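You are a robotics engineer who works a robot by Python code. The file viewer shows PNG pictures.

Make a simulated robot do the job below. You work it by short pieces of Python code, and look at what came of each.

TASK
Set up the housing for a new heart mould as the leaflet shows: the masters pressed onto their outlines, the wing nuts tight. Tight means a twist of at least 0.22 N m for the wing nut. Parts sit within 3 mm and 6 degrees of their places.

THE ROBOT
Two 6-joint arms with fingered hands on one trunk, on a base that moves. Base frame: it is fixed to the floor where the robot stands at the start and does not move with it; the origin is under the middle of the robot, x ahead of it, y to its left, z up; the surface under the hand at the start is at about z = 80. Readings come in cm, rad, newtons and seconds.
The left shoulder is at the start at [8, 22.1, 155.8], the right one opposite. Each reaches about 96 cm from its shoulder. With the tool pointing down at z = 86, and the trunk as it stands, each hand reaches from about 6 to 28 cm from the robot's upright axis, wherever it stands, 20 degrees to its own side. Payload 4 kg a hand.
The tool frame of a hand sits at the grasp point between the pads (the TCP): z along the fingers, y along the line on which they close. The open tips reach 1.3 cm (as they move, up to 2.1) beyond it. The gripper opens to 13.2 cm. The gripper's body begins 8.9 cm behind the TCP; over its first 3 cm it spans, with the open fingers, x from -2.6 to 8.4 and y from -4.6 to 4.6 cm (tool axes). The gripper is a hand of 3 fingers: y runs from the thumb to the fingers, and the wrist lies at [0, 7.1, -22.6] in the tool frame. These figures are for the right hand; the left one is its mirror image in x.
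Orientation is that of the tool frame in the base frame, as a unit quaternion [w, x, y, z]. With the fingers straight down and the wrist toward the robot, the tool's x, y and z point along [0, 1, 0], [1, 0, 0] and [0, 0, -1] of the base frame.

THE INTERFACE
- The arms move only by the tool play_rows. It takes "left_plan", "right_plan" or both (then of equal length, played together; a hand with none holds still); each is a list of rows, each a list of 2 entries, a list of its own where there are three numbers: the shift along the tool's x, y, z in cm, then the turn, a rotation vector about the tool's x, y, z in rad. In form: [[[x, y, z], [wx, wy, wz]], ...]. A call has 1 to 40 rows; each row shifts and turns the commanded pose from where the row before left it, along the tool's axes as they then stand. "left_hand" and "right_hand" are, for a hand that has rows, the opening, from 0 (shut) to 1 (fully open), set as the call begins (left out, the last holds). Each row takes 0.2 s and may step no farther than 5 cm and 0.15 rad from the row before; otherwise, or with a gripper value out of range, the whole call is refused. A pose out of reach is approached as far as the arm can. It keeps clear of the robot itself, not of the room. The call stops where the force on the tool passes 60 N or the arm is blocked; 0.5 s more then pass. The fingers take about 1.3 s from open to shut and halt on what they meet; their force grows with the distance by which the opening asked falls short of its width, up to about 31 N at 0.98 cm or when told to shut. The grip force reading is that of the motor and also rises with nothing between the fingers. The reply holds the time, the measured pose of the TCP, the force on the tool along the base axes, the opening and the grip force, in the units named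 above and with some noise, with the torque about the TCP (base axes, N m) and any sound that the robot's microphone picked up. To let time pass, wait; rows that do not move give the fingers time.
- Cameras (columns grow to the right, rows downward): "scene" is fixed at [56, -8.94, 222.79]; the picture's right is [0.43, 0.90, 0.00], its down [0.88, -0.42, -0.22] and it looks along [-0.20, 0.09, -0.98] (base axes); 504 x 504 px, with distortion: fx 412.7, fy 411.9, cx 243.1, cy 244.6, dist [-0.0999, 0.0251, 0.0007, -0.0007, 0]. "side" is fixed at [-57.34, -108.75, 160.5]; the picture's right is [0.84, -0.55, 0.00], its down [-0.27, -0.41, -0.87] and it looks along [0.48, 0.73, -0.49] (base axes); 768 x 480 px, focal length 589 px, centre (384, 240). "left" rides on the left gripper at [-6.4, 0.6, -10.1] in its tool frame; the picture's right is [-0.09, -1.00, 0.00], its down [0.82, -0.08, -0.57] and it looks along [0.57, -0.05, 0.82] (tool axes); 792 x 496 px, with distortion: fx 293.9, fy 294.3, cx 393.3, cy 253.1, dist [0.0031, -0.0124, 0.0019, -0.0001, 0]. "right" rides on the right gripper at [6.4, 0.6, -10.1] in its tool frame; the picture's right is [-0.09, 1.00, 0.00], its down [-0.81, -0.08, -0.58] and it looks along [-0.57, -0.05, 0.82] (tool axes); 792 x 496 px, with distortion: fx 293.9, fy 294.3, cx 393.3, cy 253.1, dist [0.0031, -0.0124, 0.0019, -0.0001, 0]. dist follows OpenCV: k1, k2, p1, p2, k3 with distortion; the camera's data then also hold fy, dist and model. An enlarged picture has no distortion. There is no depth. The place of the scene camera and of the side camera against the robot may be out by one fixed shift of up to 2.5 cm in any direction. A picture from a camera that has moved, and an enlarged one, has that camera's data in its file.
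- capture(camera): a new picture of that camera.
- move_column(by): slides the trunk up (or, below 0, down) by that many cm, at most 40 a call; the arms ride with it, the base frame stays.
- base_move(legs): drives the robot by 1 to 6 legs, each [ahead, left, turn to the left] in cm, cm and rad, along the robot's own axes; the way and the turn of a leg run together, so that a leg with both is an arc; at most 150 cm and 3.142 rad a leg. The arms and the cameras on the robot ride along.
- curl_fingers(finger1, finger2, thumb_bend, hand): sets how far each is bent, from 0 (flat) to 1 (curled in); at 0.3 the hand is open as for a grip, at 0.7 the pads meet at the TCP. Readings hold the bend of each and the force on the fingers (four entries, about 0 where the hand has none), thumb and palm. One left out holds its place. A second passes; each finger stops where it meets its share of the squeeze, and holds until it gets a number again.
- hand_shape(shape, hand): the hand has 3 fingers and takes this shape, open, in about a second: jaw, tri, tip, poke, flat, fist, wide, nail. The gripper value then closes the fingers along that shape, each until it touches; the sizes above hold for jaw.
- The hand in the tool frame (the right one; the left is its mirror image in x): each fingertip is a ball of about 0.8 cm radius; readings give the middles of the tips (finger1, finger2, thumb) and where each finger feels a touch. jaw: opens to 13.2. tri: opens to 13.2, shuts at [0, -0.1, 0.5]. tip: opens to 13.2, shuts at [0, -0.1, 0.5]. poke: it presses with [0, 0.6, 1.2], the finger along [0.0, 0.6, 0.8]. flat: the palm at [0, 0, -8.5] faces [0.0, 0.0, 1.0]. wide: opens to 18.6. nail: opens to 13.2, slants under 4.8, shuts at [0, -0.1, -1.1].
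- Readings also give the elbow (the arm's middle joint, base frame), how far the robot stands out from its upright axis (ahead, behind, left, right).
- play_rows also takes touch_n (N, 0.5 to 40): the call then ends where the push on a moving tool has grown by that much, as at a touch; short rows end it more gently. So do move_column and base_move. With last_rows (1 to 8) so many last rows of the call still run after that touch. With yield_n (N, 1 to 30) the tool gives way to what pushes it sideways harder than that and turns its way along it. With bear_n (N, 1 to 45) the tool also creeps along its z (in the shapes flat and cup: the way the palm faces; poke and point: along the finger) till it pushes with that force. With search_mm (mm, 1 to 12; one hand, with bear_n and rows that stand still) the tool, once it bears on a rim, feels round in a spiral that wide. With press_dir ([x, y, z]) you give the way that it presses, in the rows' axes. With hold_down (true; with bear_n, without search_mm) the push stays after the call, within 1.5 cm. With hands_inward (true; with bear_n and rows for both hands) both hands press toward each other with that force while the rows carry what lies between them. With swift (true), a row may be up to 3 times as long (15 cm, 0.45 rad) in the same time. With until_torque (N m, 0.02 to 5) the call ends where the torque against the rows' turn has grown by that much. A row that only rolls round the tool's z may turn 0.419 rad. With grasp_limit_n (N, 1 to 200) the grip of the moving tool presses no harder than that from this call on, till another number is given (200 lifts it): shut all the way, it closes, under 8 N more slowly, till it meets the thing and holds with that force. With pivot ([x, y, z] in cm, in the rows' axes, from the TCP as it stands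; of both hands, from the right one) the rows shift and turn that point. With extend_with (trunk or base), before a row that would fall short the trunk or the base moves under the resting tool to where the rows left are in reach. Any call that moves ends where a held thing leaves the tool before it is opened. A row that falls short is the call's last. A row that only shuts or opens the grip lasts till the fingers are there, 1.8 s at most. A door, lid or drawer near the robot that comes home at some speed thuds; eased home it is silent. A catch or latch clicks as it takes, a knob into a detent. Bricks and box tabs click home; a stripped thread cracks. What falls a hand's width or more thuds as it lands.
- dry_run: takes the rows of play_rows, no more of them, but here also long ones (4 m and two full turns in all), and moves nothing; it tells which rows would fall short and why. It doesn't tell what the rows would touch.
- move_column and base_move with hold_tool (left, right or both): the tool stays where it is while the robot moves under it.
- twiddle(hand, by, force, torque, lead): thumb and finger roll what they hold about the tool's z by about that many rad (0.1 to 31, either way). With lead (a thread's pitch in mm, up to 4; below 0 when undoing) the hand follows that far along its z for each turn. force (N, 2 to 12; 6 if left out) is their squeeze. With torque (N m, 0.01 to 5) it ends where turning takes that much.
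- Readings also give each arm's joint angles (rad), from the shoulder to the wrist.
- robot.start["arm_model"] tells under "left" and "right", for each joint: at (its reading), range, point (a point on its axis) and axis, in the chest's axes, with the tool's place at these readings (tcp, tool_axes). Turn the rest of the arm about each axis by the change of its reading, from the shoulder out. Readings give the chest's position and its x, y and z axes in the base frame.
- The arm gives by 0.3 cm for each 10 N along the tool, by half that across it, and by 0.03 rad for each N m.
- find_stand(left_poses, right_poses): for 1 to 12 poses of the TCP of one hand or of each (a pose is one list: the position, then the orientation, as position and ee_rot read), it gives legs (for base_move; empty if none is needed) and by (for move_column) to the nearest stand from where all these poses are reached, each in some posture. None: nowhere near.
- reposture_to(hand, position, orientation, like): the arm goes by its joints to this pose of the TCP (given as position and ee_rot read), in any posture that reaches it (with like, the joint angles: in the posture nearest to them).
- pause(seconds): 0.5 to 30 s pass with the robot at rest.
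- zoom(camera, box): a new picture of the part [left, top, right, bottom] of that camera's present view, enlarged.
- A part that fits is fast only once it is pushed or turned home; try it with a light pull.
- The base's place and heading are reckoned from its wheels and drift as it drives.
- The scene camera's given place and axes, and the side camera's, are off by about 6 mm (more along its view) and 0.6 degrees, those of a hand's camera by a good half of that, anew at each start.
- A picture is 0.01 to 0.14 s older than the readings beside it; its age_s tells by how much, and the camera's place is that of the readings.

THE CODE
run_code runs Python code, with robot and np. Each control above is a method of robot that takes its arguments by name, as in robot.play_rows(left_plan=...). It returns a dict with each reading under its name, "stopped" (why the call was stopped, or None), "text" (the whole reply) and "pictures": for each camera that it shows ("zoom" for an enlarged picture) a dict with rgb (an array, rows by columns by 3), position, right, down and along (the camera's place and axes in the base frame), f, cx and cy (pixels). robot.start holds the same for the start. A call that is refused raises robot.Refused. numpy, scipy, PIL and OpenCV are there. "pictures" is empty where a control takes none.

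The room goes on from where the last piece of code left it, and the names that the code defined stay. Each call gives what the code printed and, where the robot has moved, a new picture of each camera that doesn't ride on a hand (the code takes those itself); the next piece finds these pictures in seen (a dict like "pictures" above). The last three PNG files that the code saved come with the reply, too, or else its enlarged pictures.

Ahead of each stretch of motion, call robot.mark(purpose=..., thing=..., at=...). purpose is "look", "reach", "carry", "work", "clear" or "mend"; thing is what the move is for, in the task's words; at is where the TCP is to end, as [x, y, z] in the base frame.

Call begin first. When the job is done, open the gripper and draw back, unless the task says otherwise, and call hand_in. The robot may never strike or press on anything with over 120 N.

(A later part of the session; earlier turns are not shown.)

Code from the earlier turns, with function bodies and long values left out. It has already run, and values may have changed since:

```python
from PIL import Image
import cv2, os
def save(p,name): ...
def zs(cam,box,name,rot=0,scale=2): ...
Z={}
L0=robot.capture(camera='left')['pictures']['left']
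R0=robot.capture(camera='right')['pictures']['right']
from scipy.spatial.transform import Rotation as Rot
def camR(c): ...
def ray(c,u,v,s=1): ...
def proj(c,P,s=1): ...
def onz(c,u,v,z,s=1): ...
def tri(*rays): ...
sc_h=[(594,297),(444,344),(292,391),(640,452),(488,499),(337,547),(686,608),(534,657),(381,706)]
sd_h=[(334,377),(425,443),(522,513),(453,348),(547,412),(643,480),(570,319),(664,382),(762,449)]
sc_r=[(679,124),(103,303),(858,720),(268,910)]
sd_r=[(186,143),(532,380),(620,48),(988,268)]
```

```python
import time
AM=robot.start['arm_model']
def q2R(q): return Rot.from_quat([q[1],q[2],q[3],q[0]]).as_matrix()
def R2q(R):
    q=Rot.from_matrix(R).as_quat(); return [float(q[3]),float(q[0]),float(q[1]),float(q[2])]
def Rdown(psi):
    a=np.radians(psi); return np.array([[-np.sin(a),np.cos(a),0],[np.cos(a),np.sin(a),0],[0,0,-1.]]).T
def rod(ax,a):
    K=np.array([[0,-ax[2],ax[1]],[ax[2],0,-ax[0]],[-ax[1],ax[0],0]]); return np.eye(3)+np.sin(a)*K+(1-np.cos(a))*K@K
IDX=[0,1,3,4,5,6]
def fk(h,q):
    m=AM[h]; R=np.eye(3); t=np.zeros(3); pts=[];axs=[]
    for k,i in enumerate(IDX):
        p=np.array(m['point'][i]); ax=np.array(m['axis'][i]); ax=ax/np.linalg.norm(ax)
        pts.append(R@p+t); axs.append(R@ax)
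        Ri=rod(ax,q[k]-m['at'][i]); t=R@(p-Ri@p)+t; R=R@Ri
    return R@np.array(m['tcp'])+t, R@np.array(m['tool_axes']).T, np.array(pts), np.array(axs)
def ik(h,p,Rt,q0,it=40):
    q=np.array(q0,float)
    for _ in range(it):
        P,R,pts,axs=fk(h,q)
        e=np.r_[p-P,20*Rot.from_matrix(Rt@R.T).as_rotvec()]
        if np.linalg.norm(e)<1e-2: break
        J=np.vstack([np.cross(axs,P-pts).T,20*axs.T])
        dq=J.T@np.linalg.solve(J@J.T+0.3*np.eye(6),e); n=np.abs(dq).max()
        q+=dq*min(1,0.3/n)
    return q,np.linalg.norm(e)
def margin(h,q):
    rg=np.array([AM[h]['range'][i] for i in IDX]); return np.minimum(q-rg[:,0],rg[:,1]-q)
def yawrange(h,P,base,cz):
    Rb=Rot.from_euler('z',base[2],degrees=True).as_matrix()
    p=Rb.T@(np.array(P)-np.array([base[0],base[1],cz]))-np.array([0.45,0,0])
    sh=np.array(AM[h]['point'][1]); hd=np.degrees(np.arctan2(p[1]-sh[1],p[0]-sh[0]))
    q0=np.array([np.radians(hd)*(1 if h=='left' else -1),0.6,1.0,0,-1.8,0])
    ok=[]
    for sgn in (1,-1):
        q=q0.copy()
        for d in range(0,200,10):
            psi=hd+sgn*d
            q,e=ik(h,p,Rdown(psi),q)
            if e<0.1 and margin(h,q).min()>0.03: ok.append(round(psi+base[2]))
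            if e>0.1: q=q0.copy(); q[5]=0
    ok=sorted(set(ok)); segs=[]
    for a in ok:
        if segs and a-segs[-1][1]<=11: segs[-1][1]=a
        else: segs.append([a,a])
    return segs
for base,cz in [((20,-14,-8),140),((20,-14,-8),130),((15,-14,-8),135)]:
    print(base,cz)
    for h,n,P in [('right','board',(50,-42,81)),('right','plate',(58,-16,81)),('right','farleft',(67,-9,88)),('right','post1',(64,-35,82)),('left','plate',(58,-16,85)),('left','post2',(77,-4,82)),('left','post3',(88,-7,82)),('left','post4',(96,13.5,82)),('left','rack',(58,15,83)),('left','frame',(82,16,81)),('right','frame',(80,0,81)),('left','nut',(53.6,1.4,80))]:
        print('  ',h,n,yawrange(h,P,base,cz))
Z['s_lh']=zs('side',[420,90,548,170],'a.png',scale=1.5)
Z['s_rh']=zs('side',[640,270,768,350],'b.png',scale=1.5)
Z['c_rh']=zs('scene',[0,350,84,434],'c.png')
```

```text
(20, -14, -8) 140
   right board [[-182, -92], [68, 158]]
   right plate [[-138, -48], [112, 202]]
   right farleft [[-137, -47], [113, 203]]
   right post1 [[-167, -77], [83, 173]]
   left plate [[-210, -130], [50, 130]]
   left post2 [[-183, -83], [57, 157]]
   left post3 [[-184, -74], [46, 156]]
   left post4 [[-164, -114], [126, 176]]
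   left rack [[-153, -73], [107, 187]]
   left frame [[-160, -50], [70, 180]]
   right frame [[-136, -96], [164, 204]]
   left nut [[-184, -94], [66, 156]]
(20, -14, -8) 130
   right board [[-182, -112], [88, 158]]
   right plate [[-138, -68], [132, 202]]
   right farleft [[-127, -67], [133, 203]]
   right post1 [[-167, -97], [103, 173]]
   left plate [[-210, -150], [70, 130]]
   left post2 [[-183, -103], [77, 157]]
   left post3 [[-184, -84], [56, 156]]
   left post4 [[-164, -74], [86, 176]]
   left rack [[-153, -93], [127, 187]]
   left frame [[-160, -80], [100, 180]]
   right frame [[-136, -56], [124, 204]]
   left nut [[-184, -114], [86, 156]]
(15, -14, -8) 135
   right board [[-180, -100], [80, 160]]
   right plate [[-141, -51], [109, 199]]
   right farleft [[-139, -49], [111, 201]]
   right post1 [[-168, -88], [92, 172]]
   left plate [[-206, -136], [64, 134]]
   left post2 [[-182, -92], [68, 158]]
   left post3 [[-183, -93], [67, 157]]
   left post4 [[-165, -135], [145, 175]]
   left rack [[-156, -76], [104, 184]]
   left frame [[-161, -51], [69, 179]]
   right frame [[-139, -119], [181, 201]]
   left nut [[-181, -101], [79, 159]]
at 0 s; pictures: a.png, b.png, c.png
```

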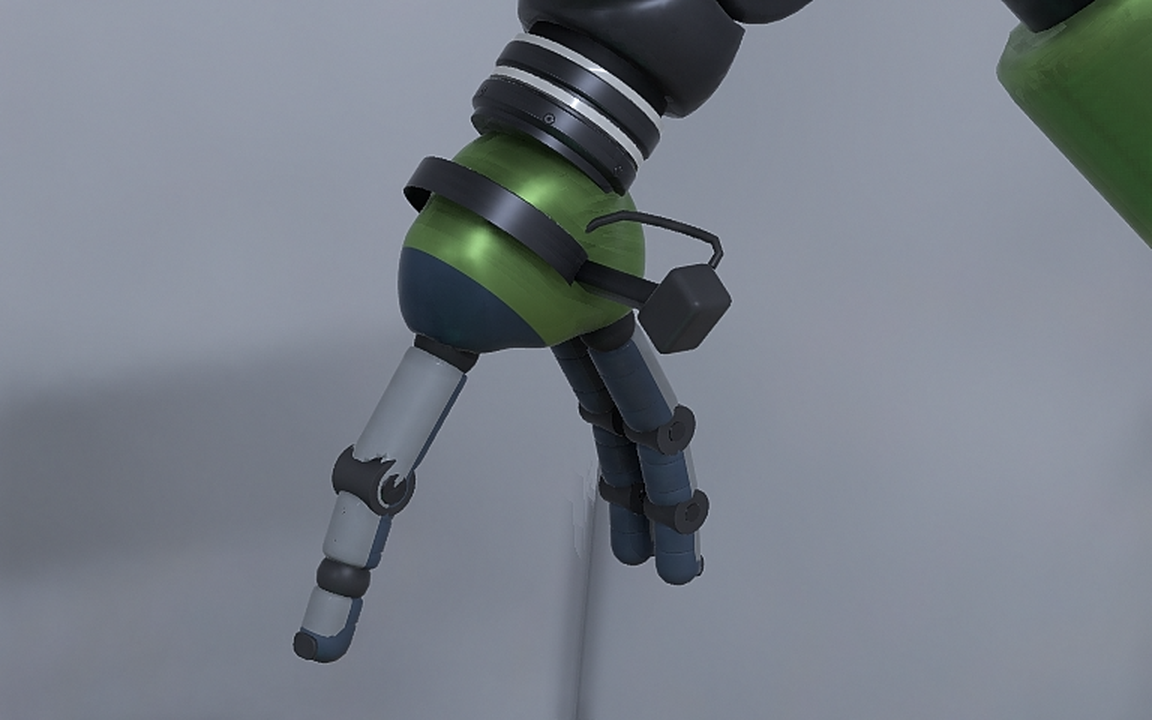

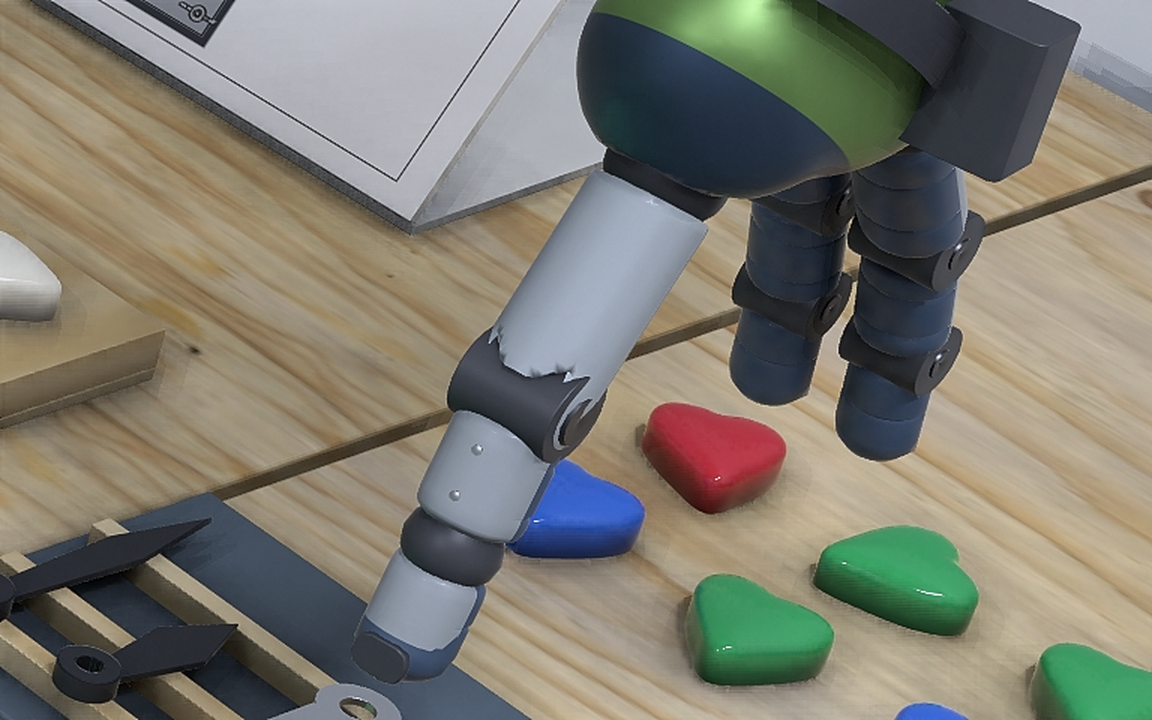

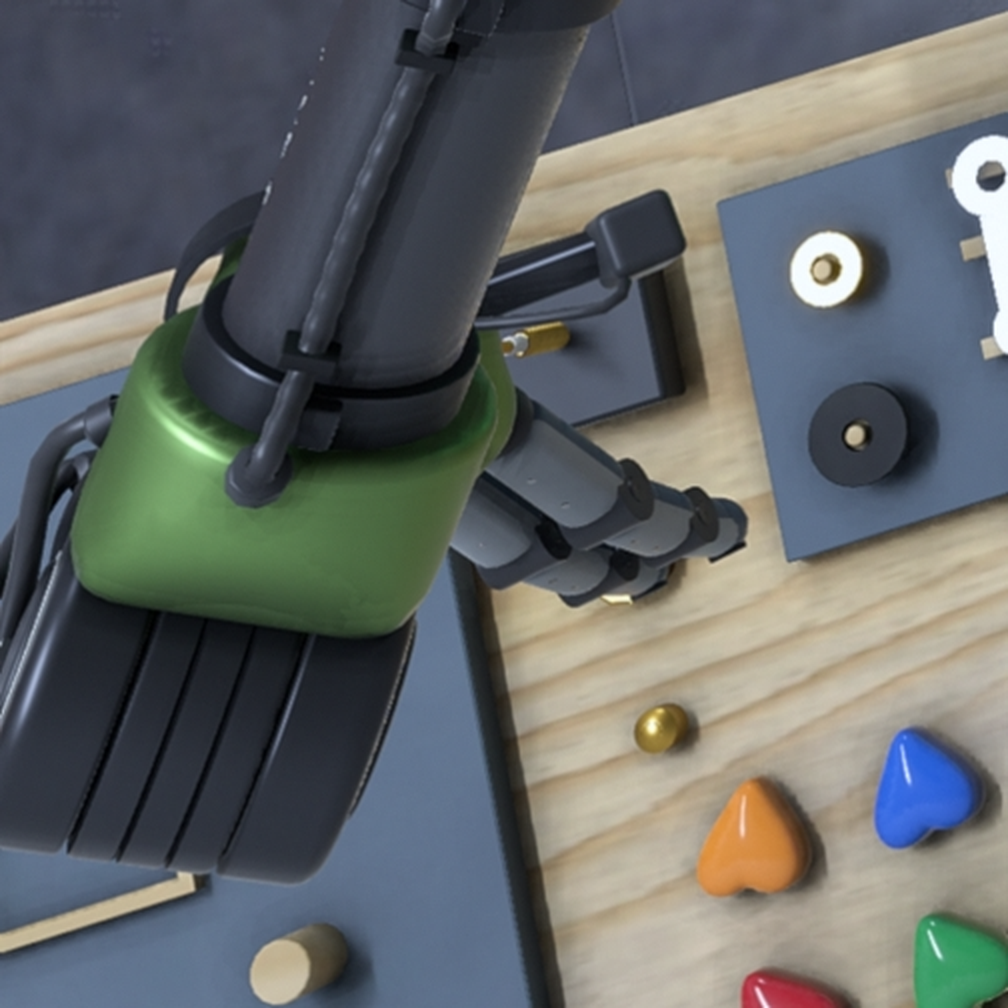

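```python
S0=robot.start
def tips(r,h):
    R=q2R(r[h+'_ee_rot']); return np.array(r[h+'_position'])+np.array(r[h+'_fingertips'])@R.T
tl,tr=tips(S0,'left'),tips(S0,'right')
print(tl,tr)
print(proj(Z['s_lh'],tl,1.5),proj(Z['s_rh'],tr,1.5),proj(Z['walls'],tl,2),proj(Z['c_rh'],tr,2),sep='\n')
print('lthumb',tri(ray(Z['s_lh'],325,635,1.5),ray(Z['walls'],766,168,2)))
print('rfinger1',tri(ray(Z['s_rh'],772,368,1.5),ray(Z['c_rh'],716,525,2)))
sc=S0['pictures']['scene']; sd=S0['pictures']['side']
print('estop',tri(ray(sc,246,244),ray(sd,369,391)))
print('lamp',tri(ray(sc,197,268),ray(sd,419,448)))
for uv in [(215,278),(262,232),(180,283),(158,225),(240,188)]: print(uv,onz(sc,*uv,22))
# leaflet corners
print('leaf bottom-left',onz(sc,263,382,78.3),'bottom-right',onz(sc,143,420,78.3))
zs('side',[230,140,560,480],'a.png',scale=1.5)
zs('scene',[90,60,290,300],'b.png')
Z['s_leaf']=zs('side',[560,130,768,300],'c.png',scale=1.5)
```

```text
[[67.442 20.881 93.869]
 [67.439 23.211 93.862]
 [52.581 21.98  93.919]] [[ 47.019 -65.729  93.673]
 [ 47.029 -68.049  93.646]
 [ 32.059 -66.989  93.741]]
[[630.137 510.081]
 [585.577 490.66 ]
 [279.844 584.36 ]]
[[666.189 289.034]
 [770.653 343.685]
 [299.725 557.379]]
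[[1051.438  632.663]
 [1130.104  593.616]
 [ 822.354   99.42 ]]
[[753.28  439.951]
 [674.023 478.089]
 [530.499 -45.764]]
lthumb (array([53.421, 20.215, 92.451]), np.float64(0.15632260643089704))
rfinger1 (array([ 48.505, -67.847,  92.296]), np.float64(0.18956695903363832))
estop (array([15.954, 11.654, 24.149]), np.float64(0.35635557542288054))
lamp (array([ 16.436, -15.1  ,  23.246]), np.float64(0.3849837686301767))
(215, 278) [24.776 -9.434 22.   ]
(262, 232) [13.627 21.544 22.   ]
(180, 283) [ 19.728 -25.989  22.   ]
(158, 225) [-12.131 -24.406  22.   ]
(240, 188) [-12.315  21.524  22.   ]
leaf bottom-left [72.708 -9.386 78.3  ] bottom-right [ 66.999 -51.12   78.3  ]
at 0 s; pictures: a.png, b.png, c.png
```

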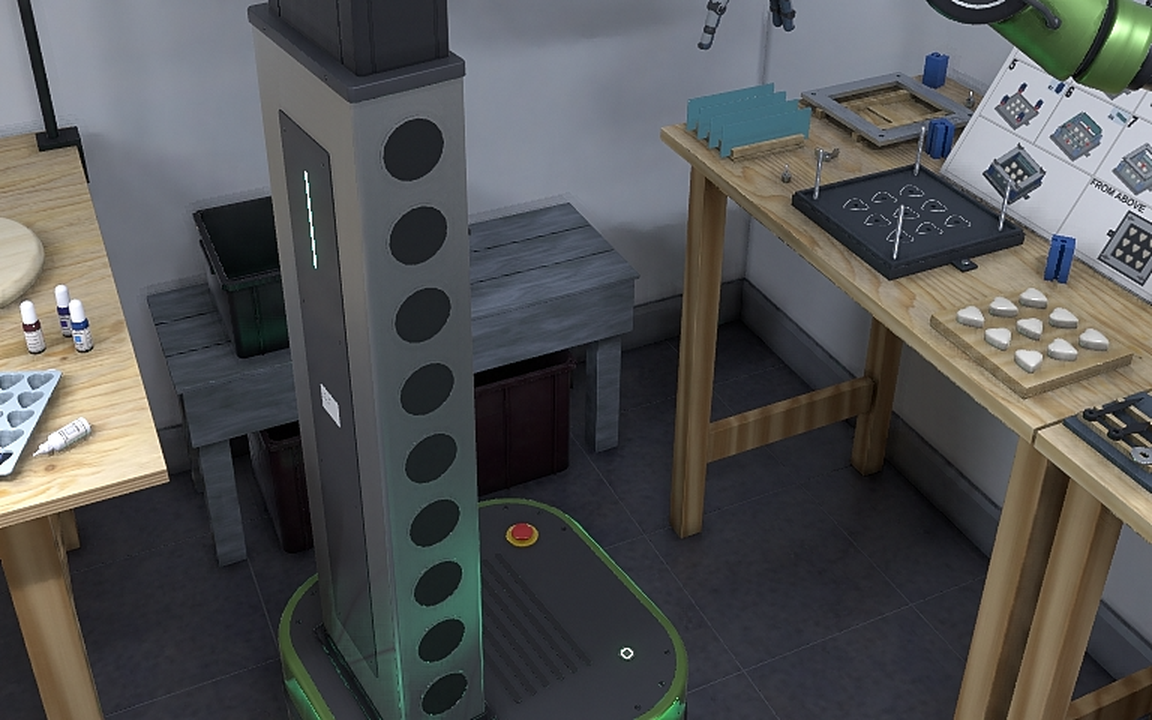

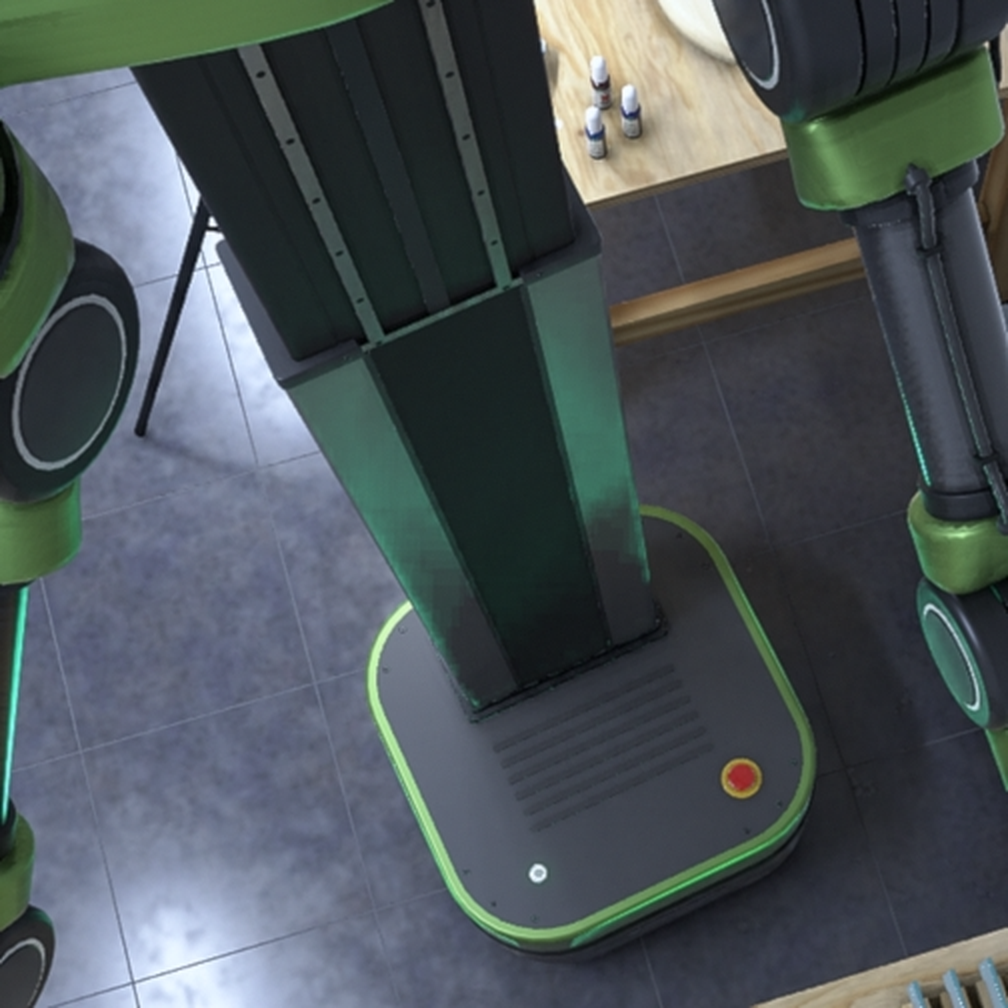

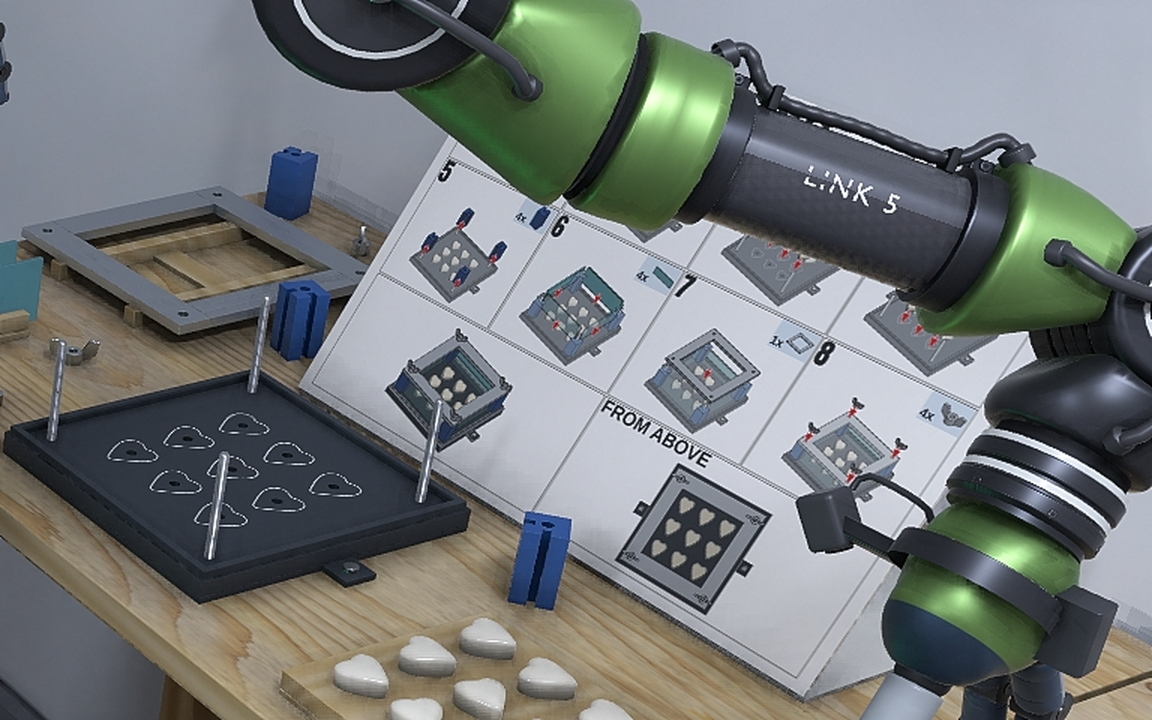

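```python
def rectify(c,center,yaw,half,z,ppc=40,img=None):
    # top view, up = direction yaw, left = +90 deg
    hw,hh=(half,half) if np.isscalar(half) else half
    n=int(2*hw*ppc); m=int(2*hh*ppc); a=np.radians(yaw)
    jj,ii=np.meshgrid(np.arange(n),np.arange(m))
    u=hh-(ii+0.5)/ppc; v=hw-(jj+0.5)/ppc
    P=np.stack([center[0]+u*np.cos(a)-v*np.sin(a),center[1]+u*np.sin(a)+v*np.cos(a),np.full(u.shape,z)],-1).reshape(-1,3)
    uv=proj(c,P).astype(np.float32).reshape(m,n,2)
    return cv2.remap(c['rgb'] if img is None else img,uv[...,0],uv[...,1],cv2.INTER_CUBIC)
def grid(im,ppc,step=1):
    im=im.copy(); m,n=im.shape[:2]
    for k in range(-40,41):
        x=int(round(n/2+k*step*ppc)); y=int(round(m/2+k*step*ppc)); col=(255,0,0) if k==0 else (255,255,0)
        if 0<=x<n: im[::4,x]=col
        if 0<=y<m: im[y,::4]=col
    return im
a=rectify(Z['plate'],(58.255,-16.07),-8.25,3,80.04,150)
Image.fromarray(grid(a,150,0.5)).save('a.png')
b=rectify(Z['hearts'],(49.7,-42.55),-8.25,8,80.9,60)
Image.fromarray(grid(b,60,1.5)).save('b.png')
zs('side',[585,272,627,300],'c.png',scale=1.5)
```

```text
at 0 s; pictures: a.png, b.png, c.png
```

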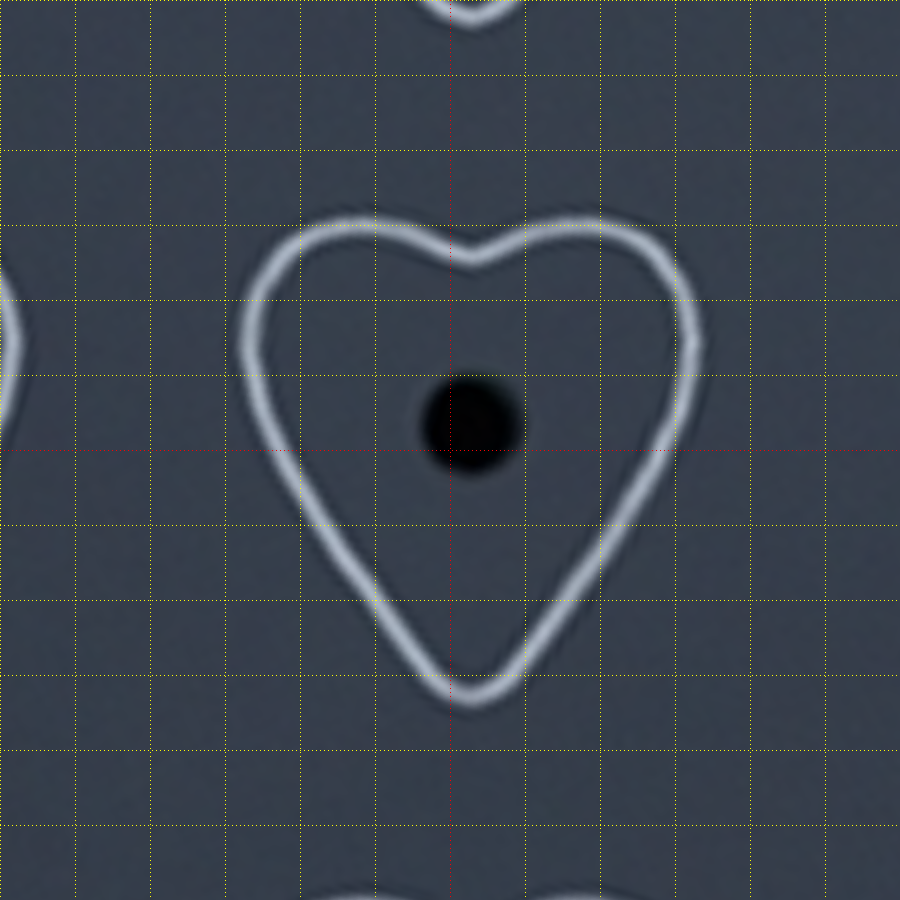

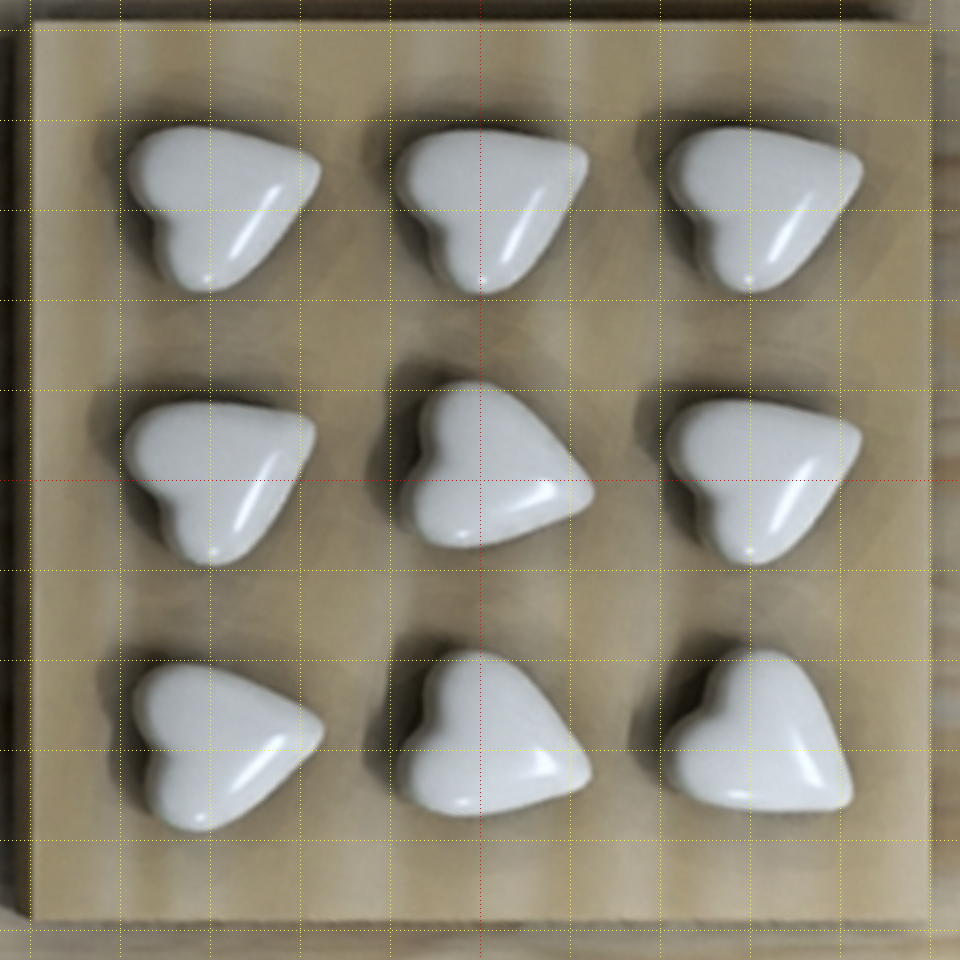

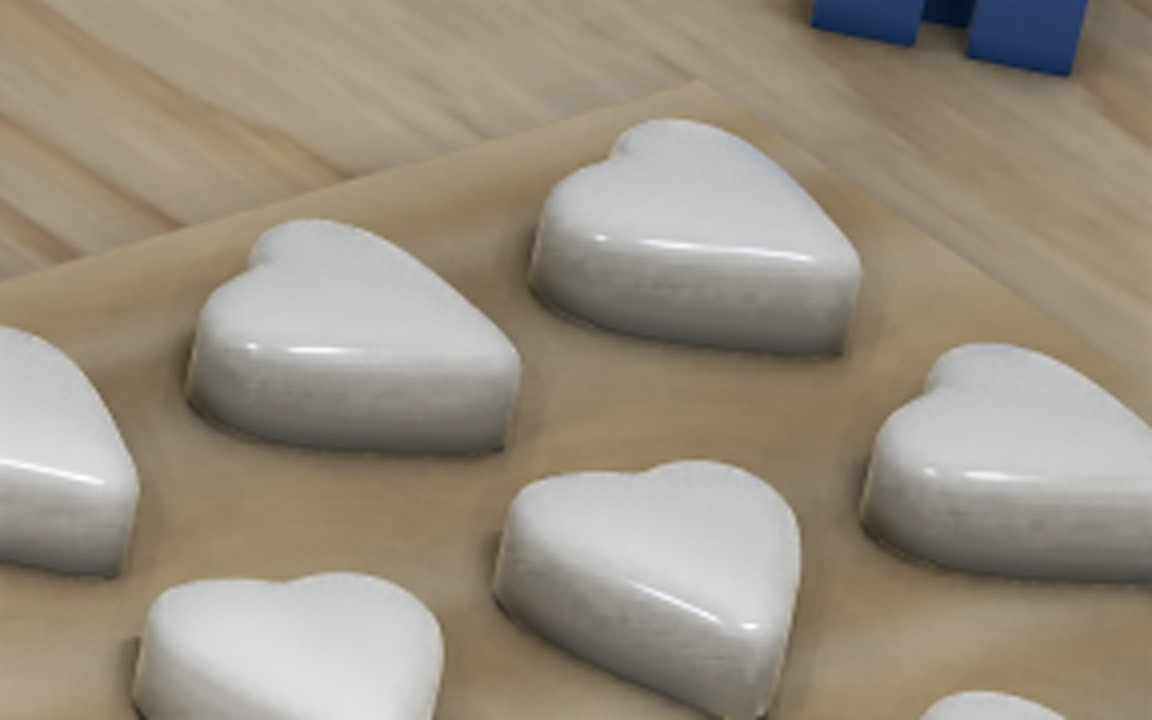

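```python
OFF=np.array([-1.1,1.9,1.5])
# heart outline from the plate (long axis +x toward lobes), centred on the hole
a=rectify(Z['plate'],(58.255,-16.07),-8.25,3,80.04,150).astype(float).mean(2)
ys,xs=np.nonzero(a[350:500,400:550]<25); hc=np.array([xs.mean()+400,ys.mean()+350])
ang=np.radians(np.arange(0,360,3)); rr=np.arange(0.8,2.1,0.005)
from scipy.ndimage import map_coordinates, gaussian_filter1d, gaussian_filter
rad=[]
for t in ang:
    v=map_coordinates(a,[hc[1]-150*rr*np.cos(t),hc[0]-150*rr*np.sin(t)],order=1); w=np.clip(v-v.max()*0.7,0,None); rad.append((w*rr).sum()/w.sum())
rad=np.array(rad); rad=(rad+np.roll(rad[::-1],1))/2
HO=np.c_[rad*np.cos(ang),rad*np.sin(ang)]
for d in range(40,100,5):
    n=np.array([np.cos(np.radians(d)),-np.sin(np.radians(d))]); t=np.array([-n[1],n[0]]); s=HO@n
    print(d,'w',round(s.max()-s.min(),2),'ext',round(s.max(),2),round(s.min(),2),'lat',round(HO[s.argmax()]@t,2),round(HO[s.argmin()]@t,2))
print('room corner',onz(sd,497,293,-1.5)+OFF, 'leaf2',onz(sc,68,457,78.3)+OFF)
print('leaflet top-left',[onz(sc,287,448,z)+OFF for z in (95,100,105)])
TH=-8.25; C0=np.array([58.255,-16.07,0])+OFF*[1,1,0]
def T2B(u,v,z,C=None,th=None):
    C=C0 if C is None else C; a=np.radians(TH if th is None else th)
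    return np.array([C[0]+u*np.cos(a)-v*np.sin(a),C[1]+u*np.sin(a)+v*np.cos(a),z])
def B2T(P,C=None,th=None):
    C=C0 if C is None else C; a=np.radians(TH if th is None else th); d=np.array(P[:2])-C[:2]
    return np.array([d[0]*np.cos(a)+d[1]*np.sin(a),-d[0]*np.sin(a)+d[1]*np.cos(a),P[2]])
def feas(h,uvz,psi,stand,cz):
    p=np.array([uvz[0]-stand[0]-0.45,uvz[1]-stand[1],uvz[2]-cz]); sh=np.array(AM[h]['point'][1])
    w=p+7.1*Rdown(psi)[:,1]; hd=np.degrees(np.arctan2(w[1]-sh[1],w[0]-sh[0])); rel=(psi-hd+180)%360-180
    q=np.array([np.radians(hd)*(1 if h=='left' else -1),0.6,1.0,0,-1.8,0])
    for d in np.linspace(0,rel,max(2,int(abs(rel)/25)+1)):
        pp=w-7.1*Rdown(hd+d)[:,1]
        q,e=ik(h,pp,Rdown(hd+d),q)
    m=margin(h,q)
    return (round(float(m.min()),2),int(m.argmin())) if e<0.1 else 'far'
for stand in [(-34,3),(-38,3),(-38,-2)]:
  for cz in (155,158):
    print(stand,cz)
    print('  pick',[feas('right',(-4.7+du,-27.35+dv,z),ps,stand,cz) for du,dv,ps in [(4.5,4.5,50),(4.5,-4.5,50),(0,0,23),(-4.5,4.5,40),(-4.5,-4.5,3)] for z in (82.8,87)])
    print('  place',[feas('right',(du,dv,z),-60,stand,cz) for du,dv in [(4.5,4.5),(4.5,-4.5),(-4.5,4.5),(-4.5,-4.5)] for z in (82.8,87)])
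    print('  mid',[feas('right',(-2,-15,z),0,stand,cz) for z in (86,88)])
im=rectify(Z['frame'],T2B(24,25,0)-OFF*[1,1,0],TH,14,83.3,36); Image.fromarray(grid(im,36,2)).save('a.png')
```

```text
40 w 3.12 ext 1.67 -1.45 lat -0.15 -0.98
45 w 3.05 ext 1.68 -1.36 lat -0.09 -0.99
50 w 2.96 ext 1.68 -1.27 lat 0.06 -1.11
55 w 2.87 ext 1.67 -1.2 lat 0.21 -0.21
60 w 2.86 ext 1.67 -1.19 lat 0.09 0.39
65 w 2.88 ext 1.65 -1.22 lat 0.23 0.28
70 w 2.9 ext 1.63 -1.27 lat 0.38 0.54
75 w 2.91 ext 1.59 -1.32 lat 0.43 0.51
80 w 2.92 ext 1.56 -1.36 lat 0.48 0.64
85 w 2.94 ext 1.52 -1.42 lat 0.43 0.6
90 w 2.95 ext 1.47 -1.47 lat 0.57 0.57
95 w 2.94 ext 1.42 -1.52 lat 0.6 0.43
room corner [114.451  58.638   0.   ] leaf2 [ 66.621 -77.185  79.8  ]
leaflet top-left [array([89.739, -9.265, 96.5  ]), array([ 88.376,  -9.178, 101.5  ]), array([ 87.013,  -9.091, 106.5  ])]
(-34, 3) 155
  pick [(0.2, 4), (0.09, 4), (0.35, 4), (0.25, 4), (0.11, 4), (-0.0, 4), (0.16, 4), (0.06, 4), (0.09, 4), (-0.02, 4)]
  place [(0.6, 4), (0.5, 4), (0.45, 4), (0.35, 4), (0.68, 4), (0.58, 4), (0.51, 4), (0.41, 4)]
  mid [(-0.11, 4), (-0.16, 4)]
(-34, 3) 158
  pick [(0.28, 4), (0.17, 4), (0.43, 4), (0.32, 4), (0.19, 4), (0.08, 4), (0.24, 4), (0.13, 4), (0.18, 4), (0.06, 4)]
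  place [(0.68, 4), (0.57, 4), (0.53, 4), (0.42, 4), (0.75, 4), (0.65, 4), (0.58, 4), (0.48, 4)]
  mid [(-0.02, 4), (-0.08, 4)]
(-38, 3) 155
  pick [(0.2, 4), (0.09, 4), (0.34, 4), (0.23, 4), (0.09, 4), (-0.02, 4), (0.14, 4), (0.03, 4), (0.06, 4), (-0.06, 4)]
  place [(0.6, 4), (0.49, 4), (0.45, 4), (0.34, 4), (0.63, 4), (0.54, 4), (0.47, 4), (0.38, 4)]
  mid [(-0.11, 4), (-0.17, 4)]
(-38, 3) 158
  pick [(0.29, 4), (0.17, 4), (0.42, 4), (0.31, 4), (0.18, 4), (0.06, 4), (0.23, 4), (0.11, 4), (0.15, 4), (0.03, 4)]
  place [(0.68, 4), (0.56, 4), (0.53, 4), (0.42, 4), (0.71, 4), (0.61, 4), (0.55, 4), (0.45, 4)]
  mid [(-0.01, 4), (-0.08, 4)]
(-38, -2) 155
  pick [(0.14, 4), (0.02, 4), (0.26, 4), (0.15, 4), (0.04, 4), (-0.08, 4), (0.07, 4), (-0.04, 4), (0.02, 4), (-0.1, 4)]
  place [(0.68, 4), (0.57, 4), (0.53, 4), (0.42, 4), (0.72, 4), (0.62, 4), (0.57, 4), (0.47, 4)]
  mid [(-0.09, 4), (-0.15, 4)]
(-38, -2) 158
  pick [(0.23, 4), (0.1, 4), (0.34, 4), (0.23, 4), (0.14, 4), (0.01, 4), (0.16, 4), (0.04, 4), (0.11, 4), (-0.01, 4)]
  place [(0.77, 4), (0.65, 4), (0.61, 4), (0.5, 4), (0.79, 4), (0.69, 4), (0.64, 4), (0.54, 4)]
  mid [(0.01, 4), (-0.06, 4)]
at 0 s; pictures: a.png
```

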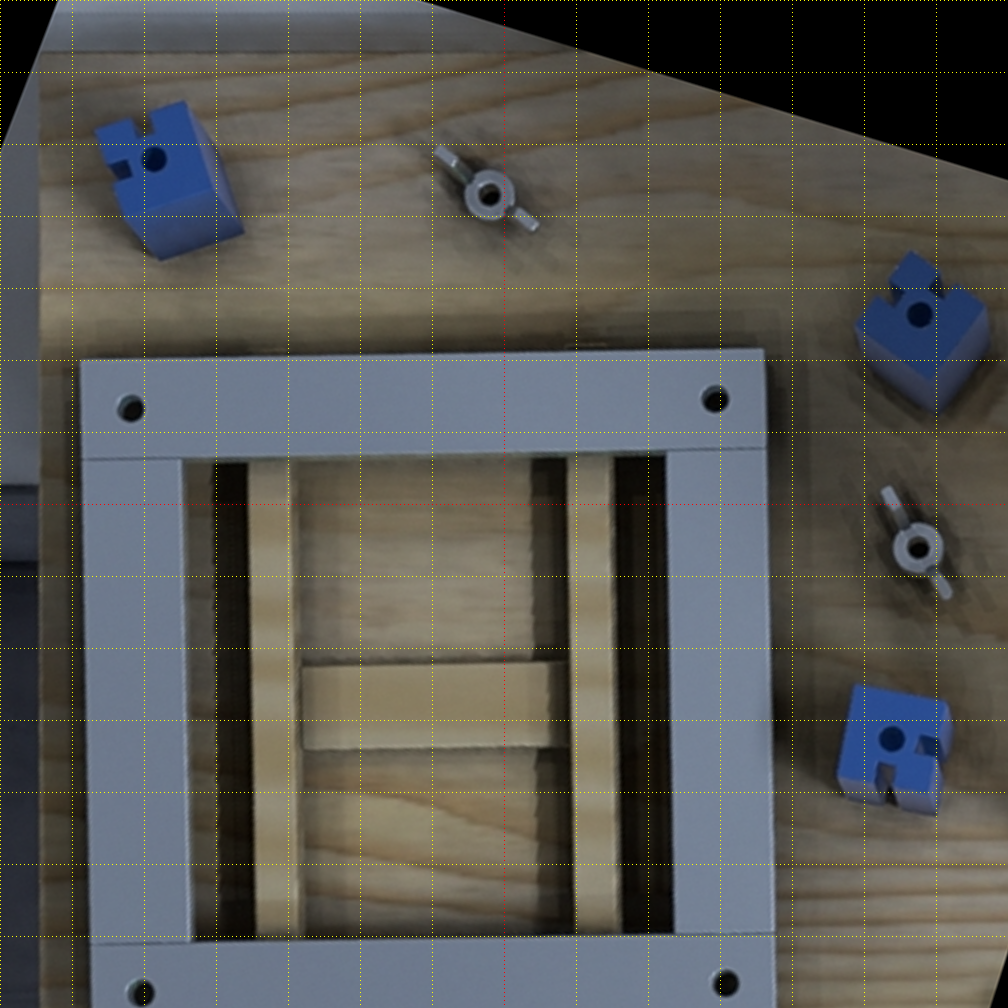

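```python
from scipy.spatial.transform import Slerp
from scipy.ndimage import maximum_filter1d
ST={'r':robot.start}
LOG=[]
def upd(r):
    ST['r']=r; LOG.append({k:v for k,v in r.items() if k not in('pictures','text')}); return r
def pose(h,r=None):
    r=r or ST['r']; return np.array(r[h+'_position'],float),q2R(r[h+'_ee_rot'])
def chest(r=None):
    r=r or ST['r']; M=np.array(r['chest axes'],float).T; U,_,V=np.linalg.svd(M); return np.array(r['chest position'],float),U@V
def curq(h): return np.array(ST['r'][h+'_joint angles'])[IDX]
def psi_of(R): return np.degrees(np.arctan2(R[1,1],R[0,1]))
def dense(W,rad=3.0):
    # W: [(p,R)], corners rounded; returns dense positions and rotations
    P=[np.array(w[0],float) for w in W]; Rs=[w[1] for w in W]; n=len(W)
    def seg(i,t):
        rv=Rot.from_matrix(Rs[i].T@Rs[i+1]).as_rotvec(); return P[i]+t*(P[i+1]-P[i]),Rs[i]@Rot.from_rotvec(rv*t).as_matrix()
    def mix(A,B,t):
        rv=Rot.from_matrix(A[1].T@B[1]).as_rotvec(); return A[0]+t*(B[0]-A[0]),A[1]@Rot.from_rotvec(rv*t).as_matrix()
    L=[max(np.linalg.norm(P[i+1]-P[i]),1e-3) for i in range(n-1)]
    rr=[0]+[(W[i][2] if len(W[i])>2 else rad) for i in range(1,n-1)]+[0]
    out=[]
    for i in range(n-1):
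        t0=min(0.5,rr[i]/L[i]); t1=1-min(0.5,rr[i+1]/L[i])
        for t in np.linspace(t0,t1,12): out.append(seg(i,t))
        if i<n-2 and rr[i+1]>0:
            A=seg(i,t1);B=(P[i+1],Rs[i+1]);Cc=seg(i+1,min(0.5,rr[i+1]/L[i+1]))
            for t in np.linspace(0,1,10)[1:-1]: out.append(mix(mix(A,B,t),mix(B,Cc,t),t))
    return np.array([o[0] for o in out]),Rot.from_matrix([o[1] for o in out])
def resample(P,R,v,w,N=None,ease=2.0):
    d=np.maximum(np.linalg.norm(np.diff(P,axis=0),axis=1)/v,(R[:-1].inv()*R[1:]).magnitude()/w)+1e-7
    s=np.r_[0,np.cumsum(d)]; S=s[-1]
    if N is None: N=max(1,int(np.ceil(S+min(ease,S*1.0)-1e-3)))
    k=np.arange(N)+0.5; vel=np.minimum(1,np.minimum(k,N-k)/max(ease,1e-3)); t=np.r_[0,np.cumsum(vel)]; t=np.clip(t/t[-1]*S,0,S)
    return np.c_[[np.interp(t,s,P[:,j]) for j in range(3)]].T,Slerp(s,R)(t)
def along(h,P,R,q=None,ch=None):
    cp,cR=ch or chest(); q=curq(h) if q is None else q; out=[]
    for p,r in zip(P,R.as_matrix()):
        q,e=ik(h,cR.T@(p-cp),cR.T@r,q); out.append(np.r_[q,e])
    return np.array(out)
def autotilt(h,P,R,want=0.06,ch=None,q=None):
    cp,cR=ch or chest(); sh=cp+cR@np.array(AM[h]['point'][1]); n=len(P)
    wr=P+R.apply([0,7.1,-22.6]); d=wr-sh; d[:,2]=0; d/=np.linalg.norm(d,axis=1)[:,None]
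    ax=np.cross(d,[0,0,1.]); til=np.zeros(n); 
    for it in range(5):
        R2=Rot.from_rotvec(ax*til[:,None])*R; Q=along(h,P,R2,q=q,ch=ch); need=want-(2.007-np.abs(Q[:,4]))
        if need[1:-1].max(initial=-1)<0.012: break
        add=np.clip(need,0,None)*1.15; add[0]=add[-1]=0
        add=np.maximum(add,gaussian_filter1d(maximum_filter1d(add,3),1.2,mode='constant')); add[0]=add[-1]=0; til+=add
    return Rot.from_rotvec(ax*til[:,None])*R,til
def torows(P,R):
    M=R.as_matrix(); return [[(M[i].T@(P[i+1]-P[i])).tolist(),Rot.from_matrix(M[i].T@M[i+1]).as_rotvec().tolist()] for i in range(len(P)-1)]
def plan(h,W,v=4.0,w=0.135,N=None,rad=3.0,tilt=True,ease=2.0,verbose=True,start=None,ch=None,q=None):
    P,R=dense([start or pose(h)]+list(W),rad)
    P2,R2=resample(P,R,v,w,N,ease); til=[0]
    if tilt and len(P2)>3:
        R3,til=autotilt(h,P2,R2,ch=ch,q=q)
        if max(til)>0: P2,R2=resample(P2,R3,v,w,N,0.8)
    Q=along(h,P2,R2,q=q,ch=ch); m=np.array([margin(h,x[:6]) for x in Q])
    if verbose: print(h,'rows',len(P2)-1,'tilt',round(np.degrees(max(til)),1),'margins',m.min(0).round(2),'ikerr',Q[:,6].max().round(2),'maxdq',np.abs(np.diff(Q[:,:6],axis=0)).max().round(2))
    ST['path_'+h]=(P2,R2,Q)
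    return torows(P2,R2)
def brief(r,h):
    p,R=pose(h,r)
    print(f"t={r['t']} {h} p={p} psi={psi_of(R):.2f} zax={R[:2,2]} F={r[h+'_contact_force']} T={r[h+'_wrist_torque']} w={r[h+'_width']} g={r[h+'_finger_force']} cz={r['chest position'][2]} stop={r['stopped']}")
STAND=(-36,2)
Bp=T2B(*STAND,0); print('stand',Bp)
b0=np.array(ST['r']['robot x, y, heading'])
def rel(u,v,z): return np.array([b0[0]+u-STAND[0],b0[1]+v-STAND[1],z])
chh=(chest()[0]+[0,0,2.6],chest()[1])
pr,Rr=pose('right');pl,Rl=pose('left')
up=np.array([0,0,2.6])
WR=[(rel(-0.2,-22.85,91),Rdown(50))]; WL=[(rel(-8,33,98),Rdown(90))]
a=plan('right',WR,start=(pr+up,Rr),ch=chh); b=plan('left',WL,start=(pl+up,Rl),ch=chh)
print(ST['path_right'][2][[0,-1]],ST['path_left'][2][[0,-1]])
a=plan('right',WR); b=plan('left',WL)
print(robot.dry_run(right_plan=a)['text']); print(robot.dry_run(left_plan=b)['text'])
```

```text
stand [21.815 -7.025  0.   ]
right rows 13 tilt 0.0 margins [1.01 1.02 0.54 2.27 0.05 1.94] ikerr 0.01 maxdq 0.2
left rows 16 tilt 22.6 margins [ 1.2   0.76  0.53  2.26 -0.04  1.93] ikerr 0.01 maxdq 0.23
[[ 0.858  0.717  0.57  -0.519 -1.764 -0.834  0.   ]
 [-0.076 -0.132  1.605 -0.518 -1.952 -0.874  0.   ]] [[ 0.     0.699  0.608 -0.    -2.004  0.002  0.   ]
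 [ 0.667 -0.338  1.986  0.603 -2.044  1.075  0.   ]]
right rows 12 tilt 4.4 margins [ 1.01  0.96  0.54  2.26 -0.01  1.93] ikerr 0.0 maxdq 0.22
left rows 16 tilt 23.9 margins [ 1.2   0.71  0.42  2.24 -0.1   1.88] ikerr 0.01 maxdq 0.24
every row is in reach
right fingertips at the last pose, as now bent (base frame): [[39.5, -18.6, 90.5], [41.4, -20.1, 90.5], [30.9, -30.8, 90.6]]
left hand would fall short: row 1, 2, 3, 4, 5, 6, 7, 8, 9, 10, 11, 12, 13, 14, 16 (row 1: joint 5 at its end (1 is at the shoulder); short by 0.3 cm and 0.07 rad; no clear posture reaches the last pose from here; it does with the base 0.0 cm ahead and 10.0 to the left; it does with the tool turned by [0.262, 0.0, 0.0] rad about the base axes; with extend_with the robot looks for a place from which the rows are in reach)
left fingertips at the last pose, as now bent (base frame): [[29.1, 38.2, 97.5], [26.7, 38.2, 97.5], [27.9, 23.3, 97.6]]
at 0 s; pictures: scene, side
```

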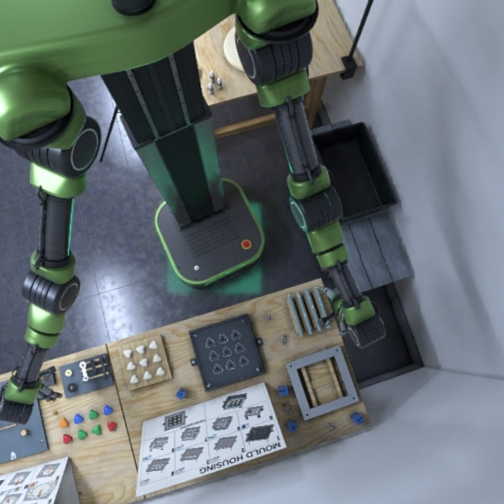

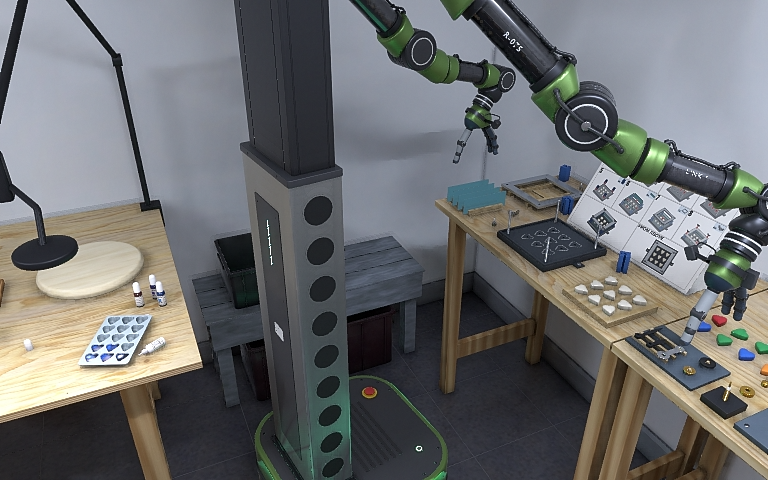

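```python
WL=[(rel(0,33,96),Rdown(100))]
b=plan('left',WL,start=(pl+up,Rl),ch=chh,N=16)
print(ST['path_left'][2][:,4], np.round(ST['path_left'][1].as_matrix()[:,2,2],3))
print(ST['path_left'][0])
```

```text
left rows 16 tilt 20.3 margins [ 1.34  0.96  0.57  2.19 -0.02  1.68] ikerr 0.0 maxdq 0.23
[-2.004 -2.025 -1.991 -1.947 -1.939 -1.938 -1.937 -1.937 -1.935 -1.933 -1.932 -1.93  -1.924 -1.911 -1.89  -1.857 -1.832] [-1.    -0.996 -0.976 -0.95  -0.939 -0.938 -0.942 -0.949 -0.957 -0.967 -0.977 -0.986 -0.993 -0.997 -0.999 -1.    -1.   ]
[[60.05  22.03  96.92 ]
 [59.928 22.074 96.915]
 [59.732 22.145 96.908]
 [58.87  22.458 96.875]
 [57.062 23.115 96.805]
 [55.191 23.794 96.733]
 [53.319 24.473 96.662]
 [51.467 25.145 96.591]
 [49.636 25.81  96.52 ]
 [47.833 26.464 96.451]
 [46.066 27.105 96.383]
 [44.325 27.737 96.316]
 [42.59  28.367 96.25 ]
 [40.841 29.002 96.183]
 [39.056 29.65  96.114]
 [37.231 30.312 96.044]
 [36.08  30.73  96.   ]]
at 0 s; pictures: none, as the robot has not moved
```

```python
robot.mark(purpose='reach',thing='first master',at=T2B(-0.2,-22.85,91).round(1).tolist())
r=upd(robot.move_column(by=2.6)); brief(r,'right')
a=plan('right',WR,N=16); b=plan('left',WL,N=16)
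r=upd(robot.play_rows(left_plan=b,right_plan=a)); brief(r,'right'); brief(r,'left')
if r['stopped'] is None:
    b0=np.array(r['robot x, y, heading']); th=np.radians(TH)-b0[2]; d=Bp[:2]-b0[:2]
    V=np.array([[np.sin(th)/th,-(1-np.cos(th))/th],[(1-np.cos(th))/th,np.sin(th)/th]]); leg=np.linalg.solve(V,d)
    r=upd(robot.base_move(legs=[[float(leg[0]),float(leg[1]),float(th)]])); print(r['text'])
    r=upd(robot.hand_shape(shape='tip',hand='right')); print(r['right_fingertips'],r['right_bend'],r['right_width'])
    c=robot.capture(camera='right')['pictures']['right']; save(c,'a.png')
```

```text
t=0.9 right p=[ 39.54 -66.94  96.74] psi=0.00 zax=[-0.003  0.003] F=[-0.5, -0.1, 0.0] T=[0.01, -0.01, -0.04] w=13.2 g=0.0 cz=158.42 stop=None
right rows 16 tilt 0.0 margins [1.01 1.02 0.52 2.27 0.06 1.94] ikerr 0.01 maxdq 0.17
left rows 16 tilt 20.1 margins [ 1.34  0.96  0.55  2.19 -0.01  1.68] ikerr 0.0 maxdq 0.24
t=2.4 right p=[ 39.36 -66.18  96.69] psi=1.13 zax=[-0.     0.003] F=[-0.2, -0.1, -0.6] T=[-0.01, -0.03, -0.01] w=13.2 g=0.0 cz=158.41 stop=None
t=2.4 left p=[60.09 22.12 96.83] psi=-0.00 zax=[0.018 0.004] F=[0.4, 0.8, 0.4] T=[-0.06, 0.01, 0.02] w=13.2 g=0.1 cz=158.41 stop=None
t: 5.0
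left_position: [84.72, 6.3, 96.72]
left_ee_rot: [0.006, 0.755, 0.656, 0.007]
left_contact_force: [0.1, -1.2, 1.1]
left_wrist_torque: [0.0, 0.0, 0.01]
left_width: 13.2
left_finger_force: 0.1
left_shape: jaw
left_bend: [0.3, 0.3, 0.3]
left_finger forces: [0.0, 0.0, 0.1, 0.0, 0.0, 0.0]
left_fingertips: [[-1.16, 7.39, 0.46], [1.17, 7.39, 0.47], [-0.04, -7.47, 0.39]]
left_joint angles: [0.0, 0.66, 0.0, 0.686, -0.002, -2.021, 0.002]
left_elbow: [58.59, 10.32, 131.25]
right_position: [51.8, -77.72, 96.68]
right_ee_rot: [-0.003, 0.749, 0.663, 0.0]
right_contact_force: [-0.4, -0.3, -0.3]
right_wrist_torque: [0.0, -0.04, -0.04]
right_width: 13.2
right_finger_force: 0.1
right_shape: jaw
right_bend: [0.3, 0.3, 0.3]
right_finger forces: [0.0, 0.0, 0.0, 0.0, 0.1, 0.1]
right_fingertips: [[1.21, 7.39, 0.49], [-1.11, 7.4, 0.51], [-0.05, -7.57, 0.46]]
right_joint angles: [0.853, 0.644, 0.0, 0.709, -0.531, -1.81, -0.88]
right_elbow: [40.94, -51.07, 130.39]
trunk travel left (down, up): [-83.6, 0.4]
robot x, y, heading: [22.08, -6.75, -0.141]
stands out: [72.4, 29.0, 29.0, 71.6]
chest position: [22.64, -7.2, 158.41]
chest axes: [[0.9899, -0.1413, -0.0045], [0.1414, 0.99, 0.0018], [0.0042, -0.0024, 1.0]]
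[[1.21, 7.39, 0.49], [-1.11, 7.4, 0.51], [-0.05, -7.57, 0.46]] [0.3, 0.3, 0.3] 13.2
at 6 s; pictures: scene, side, a.png
```

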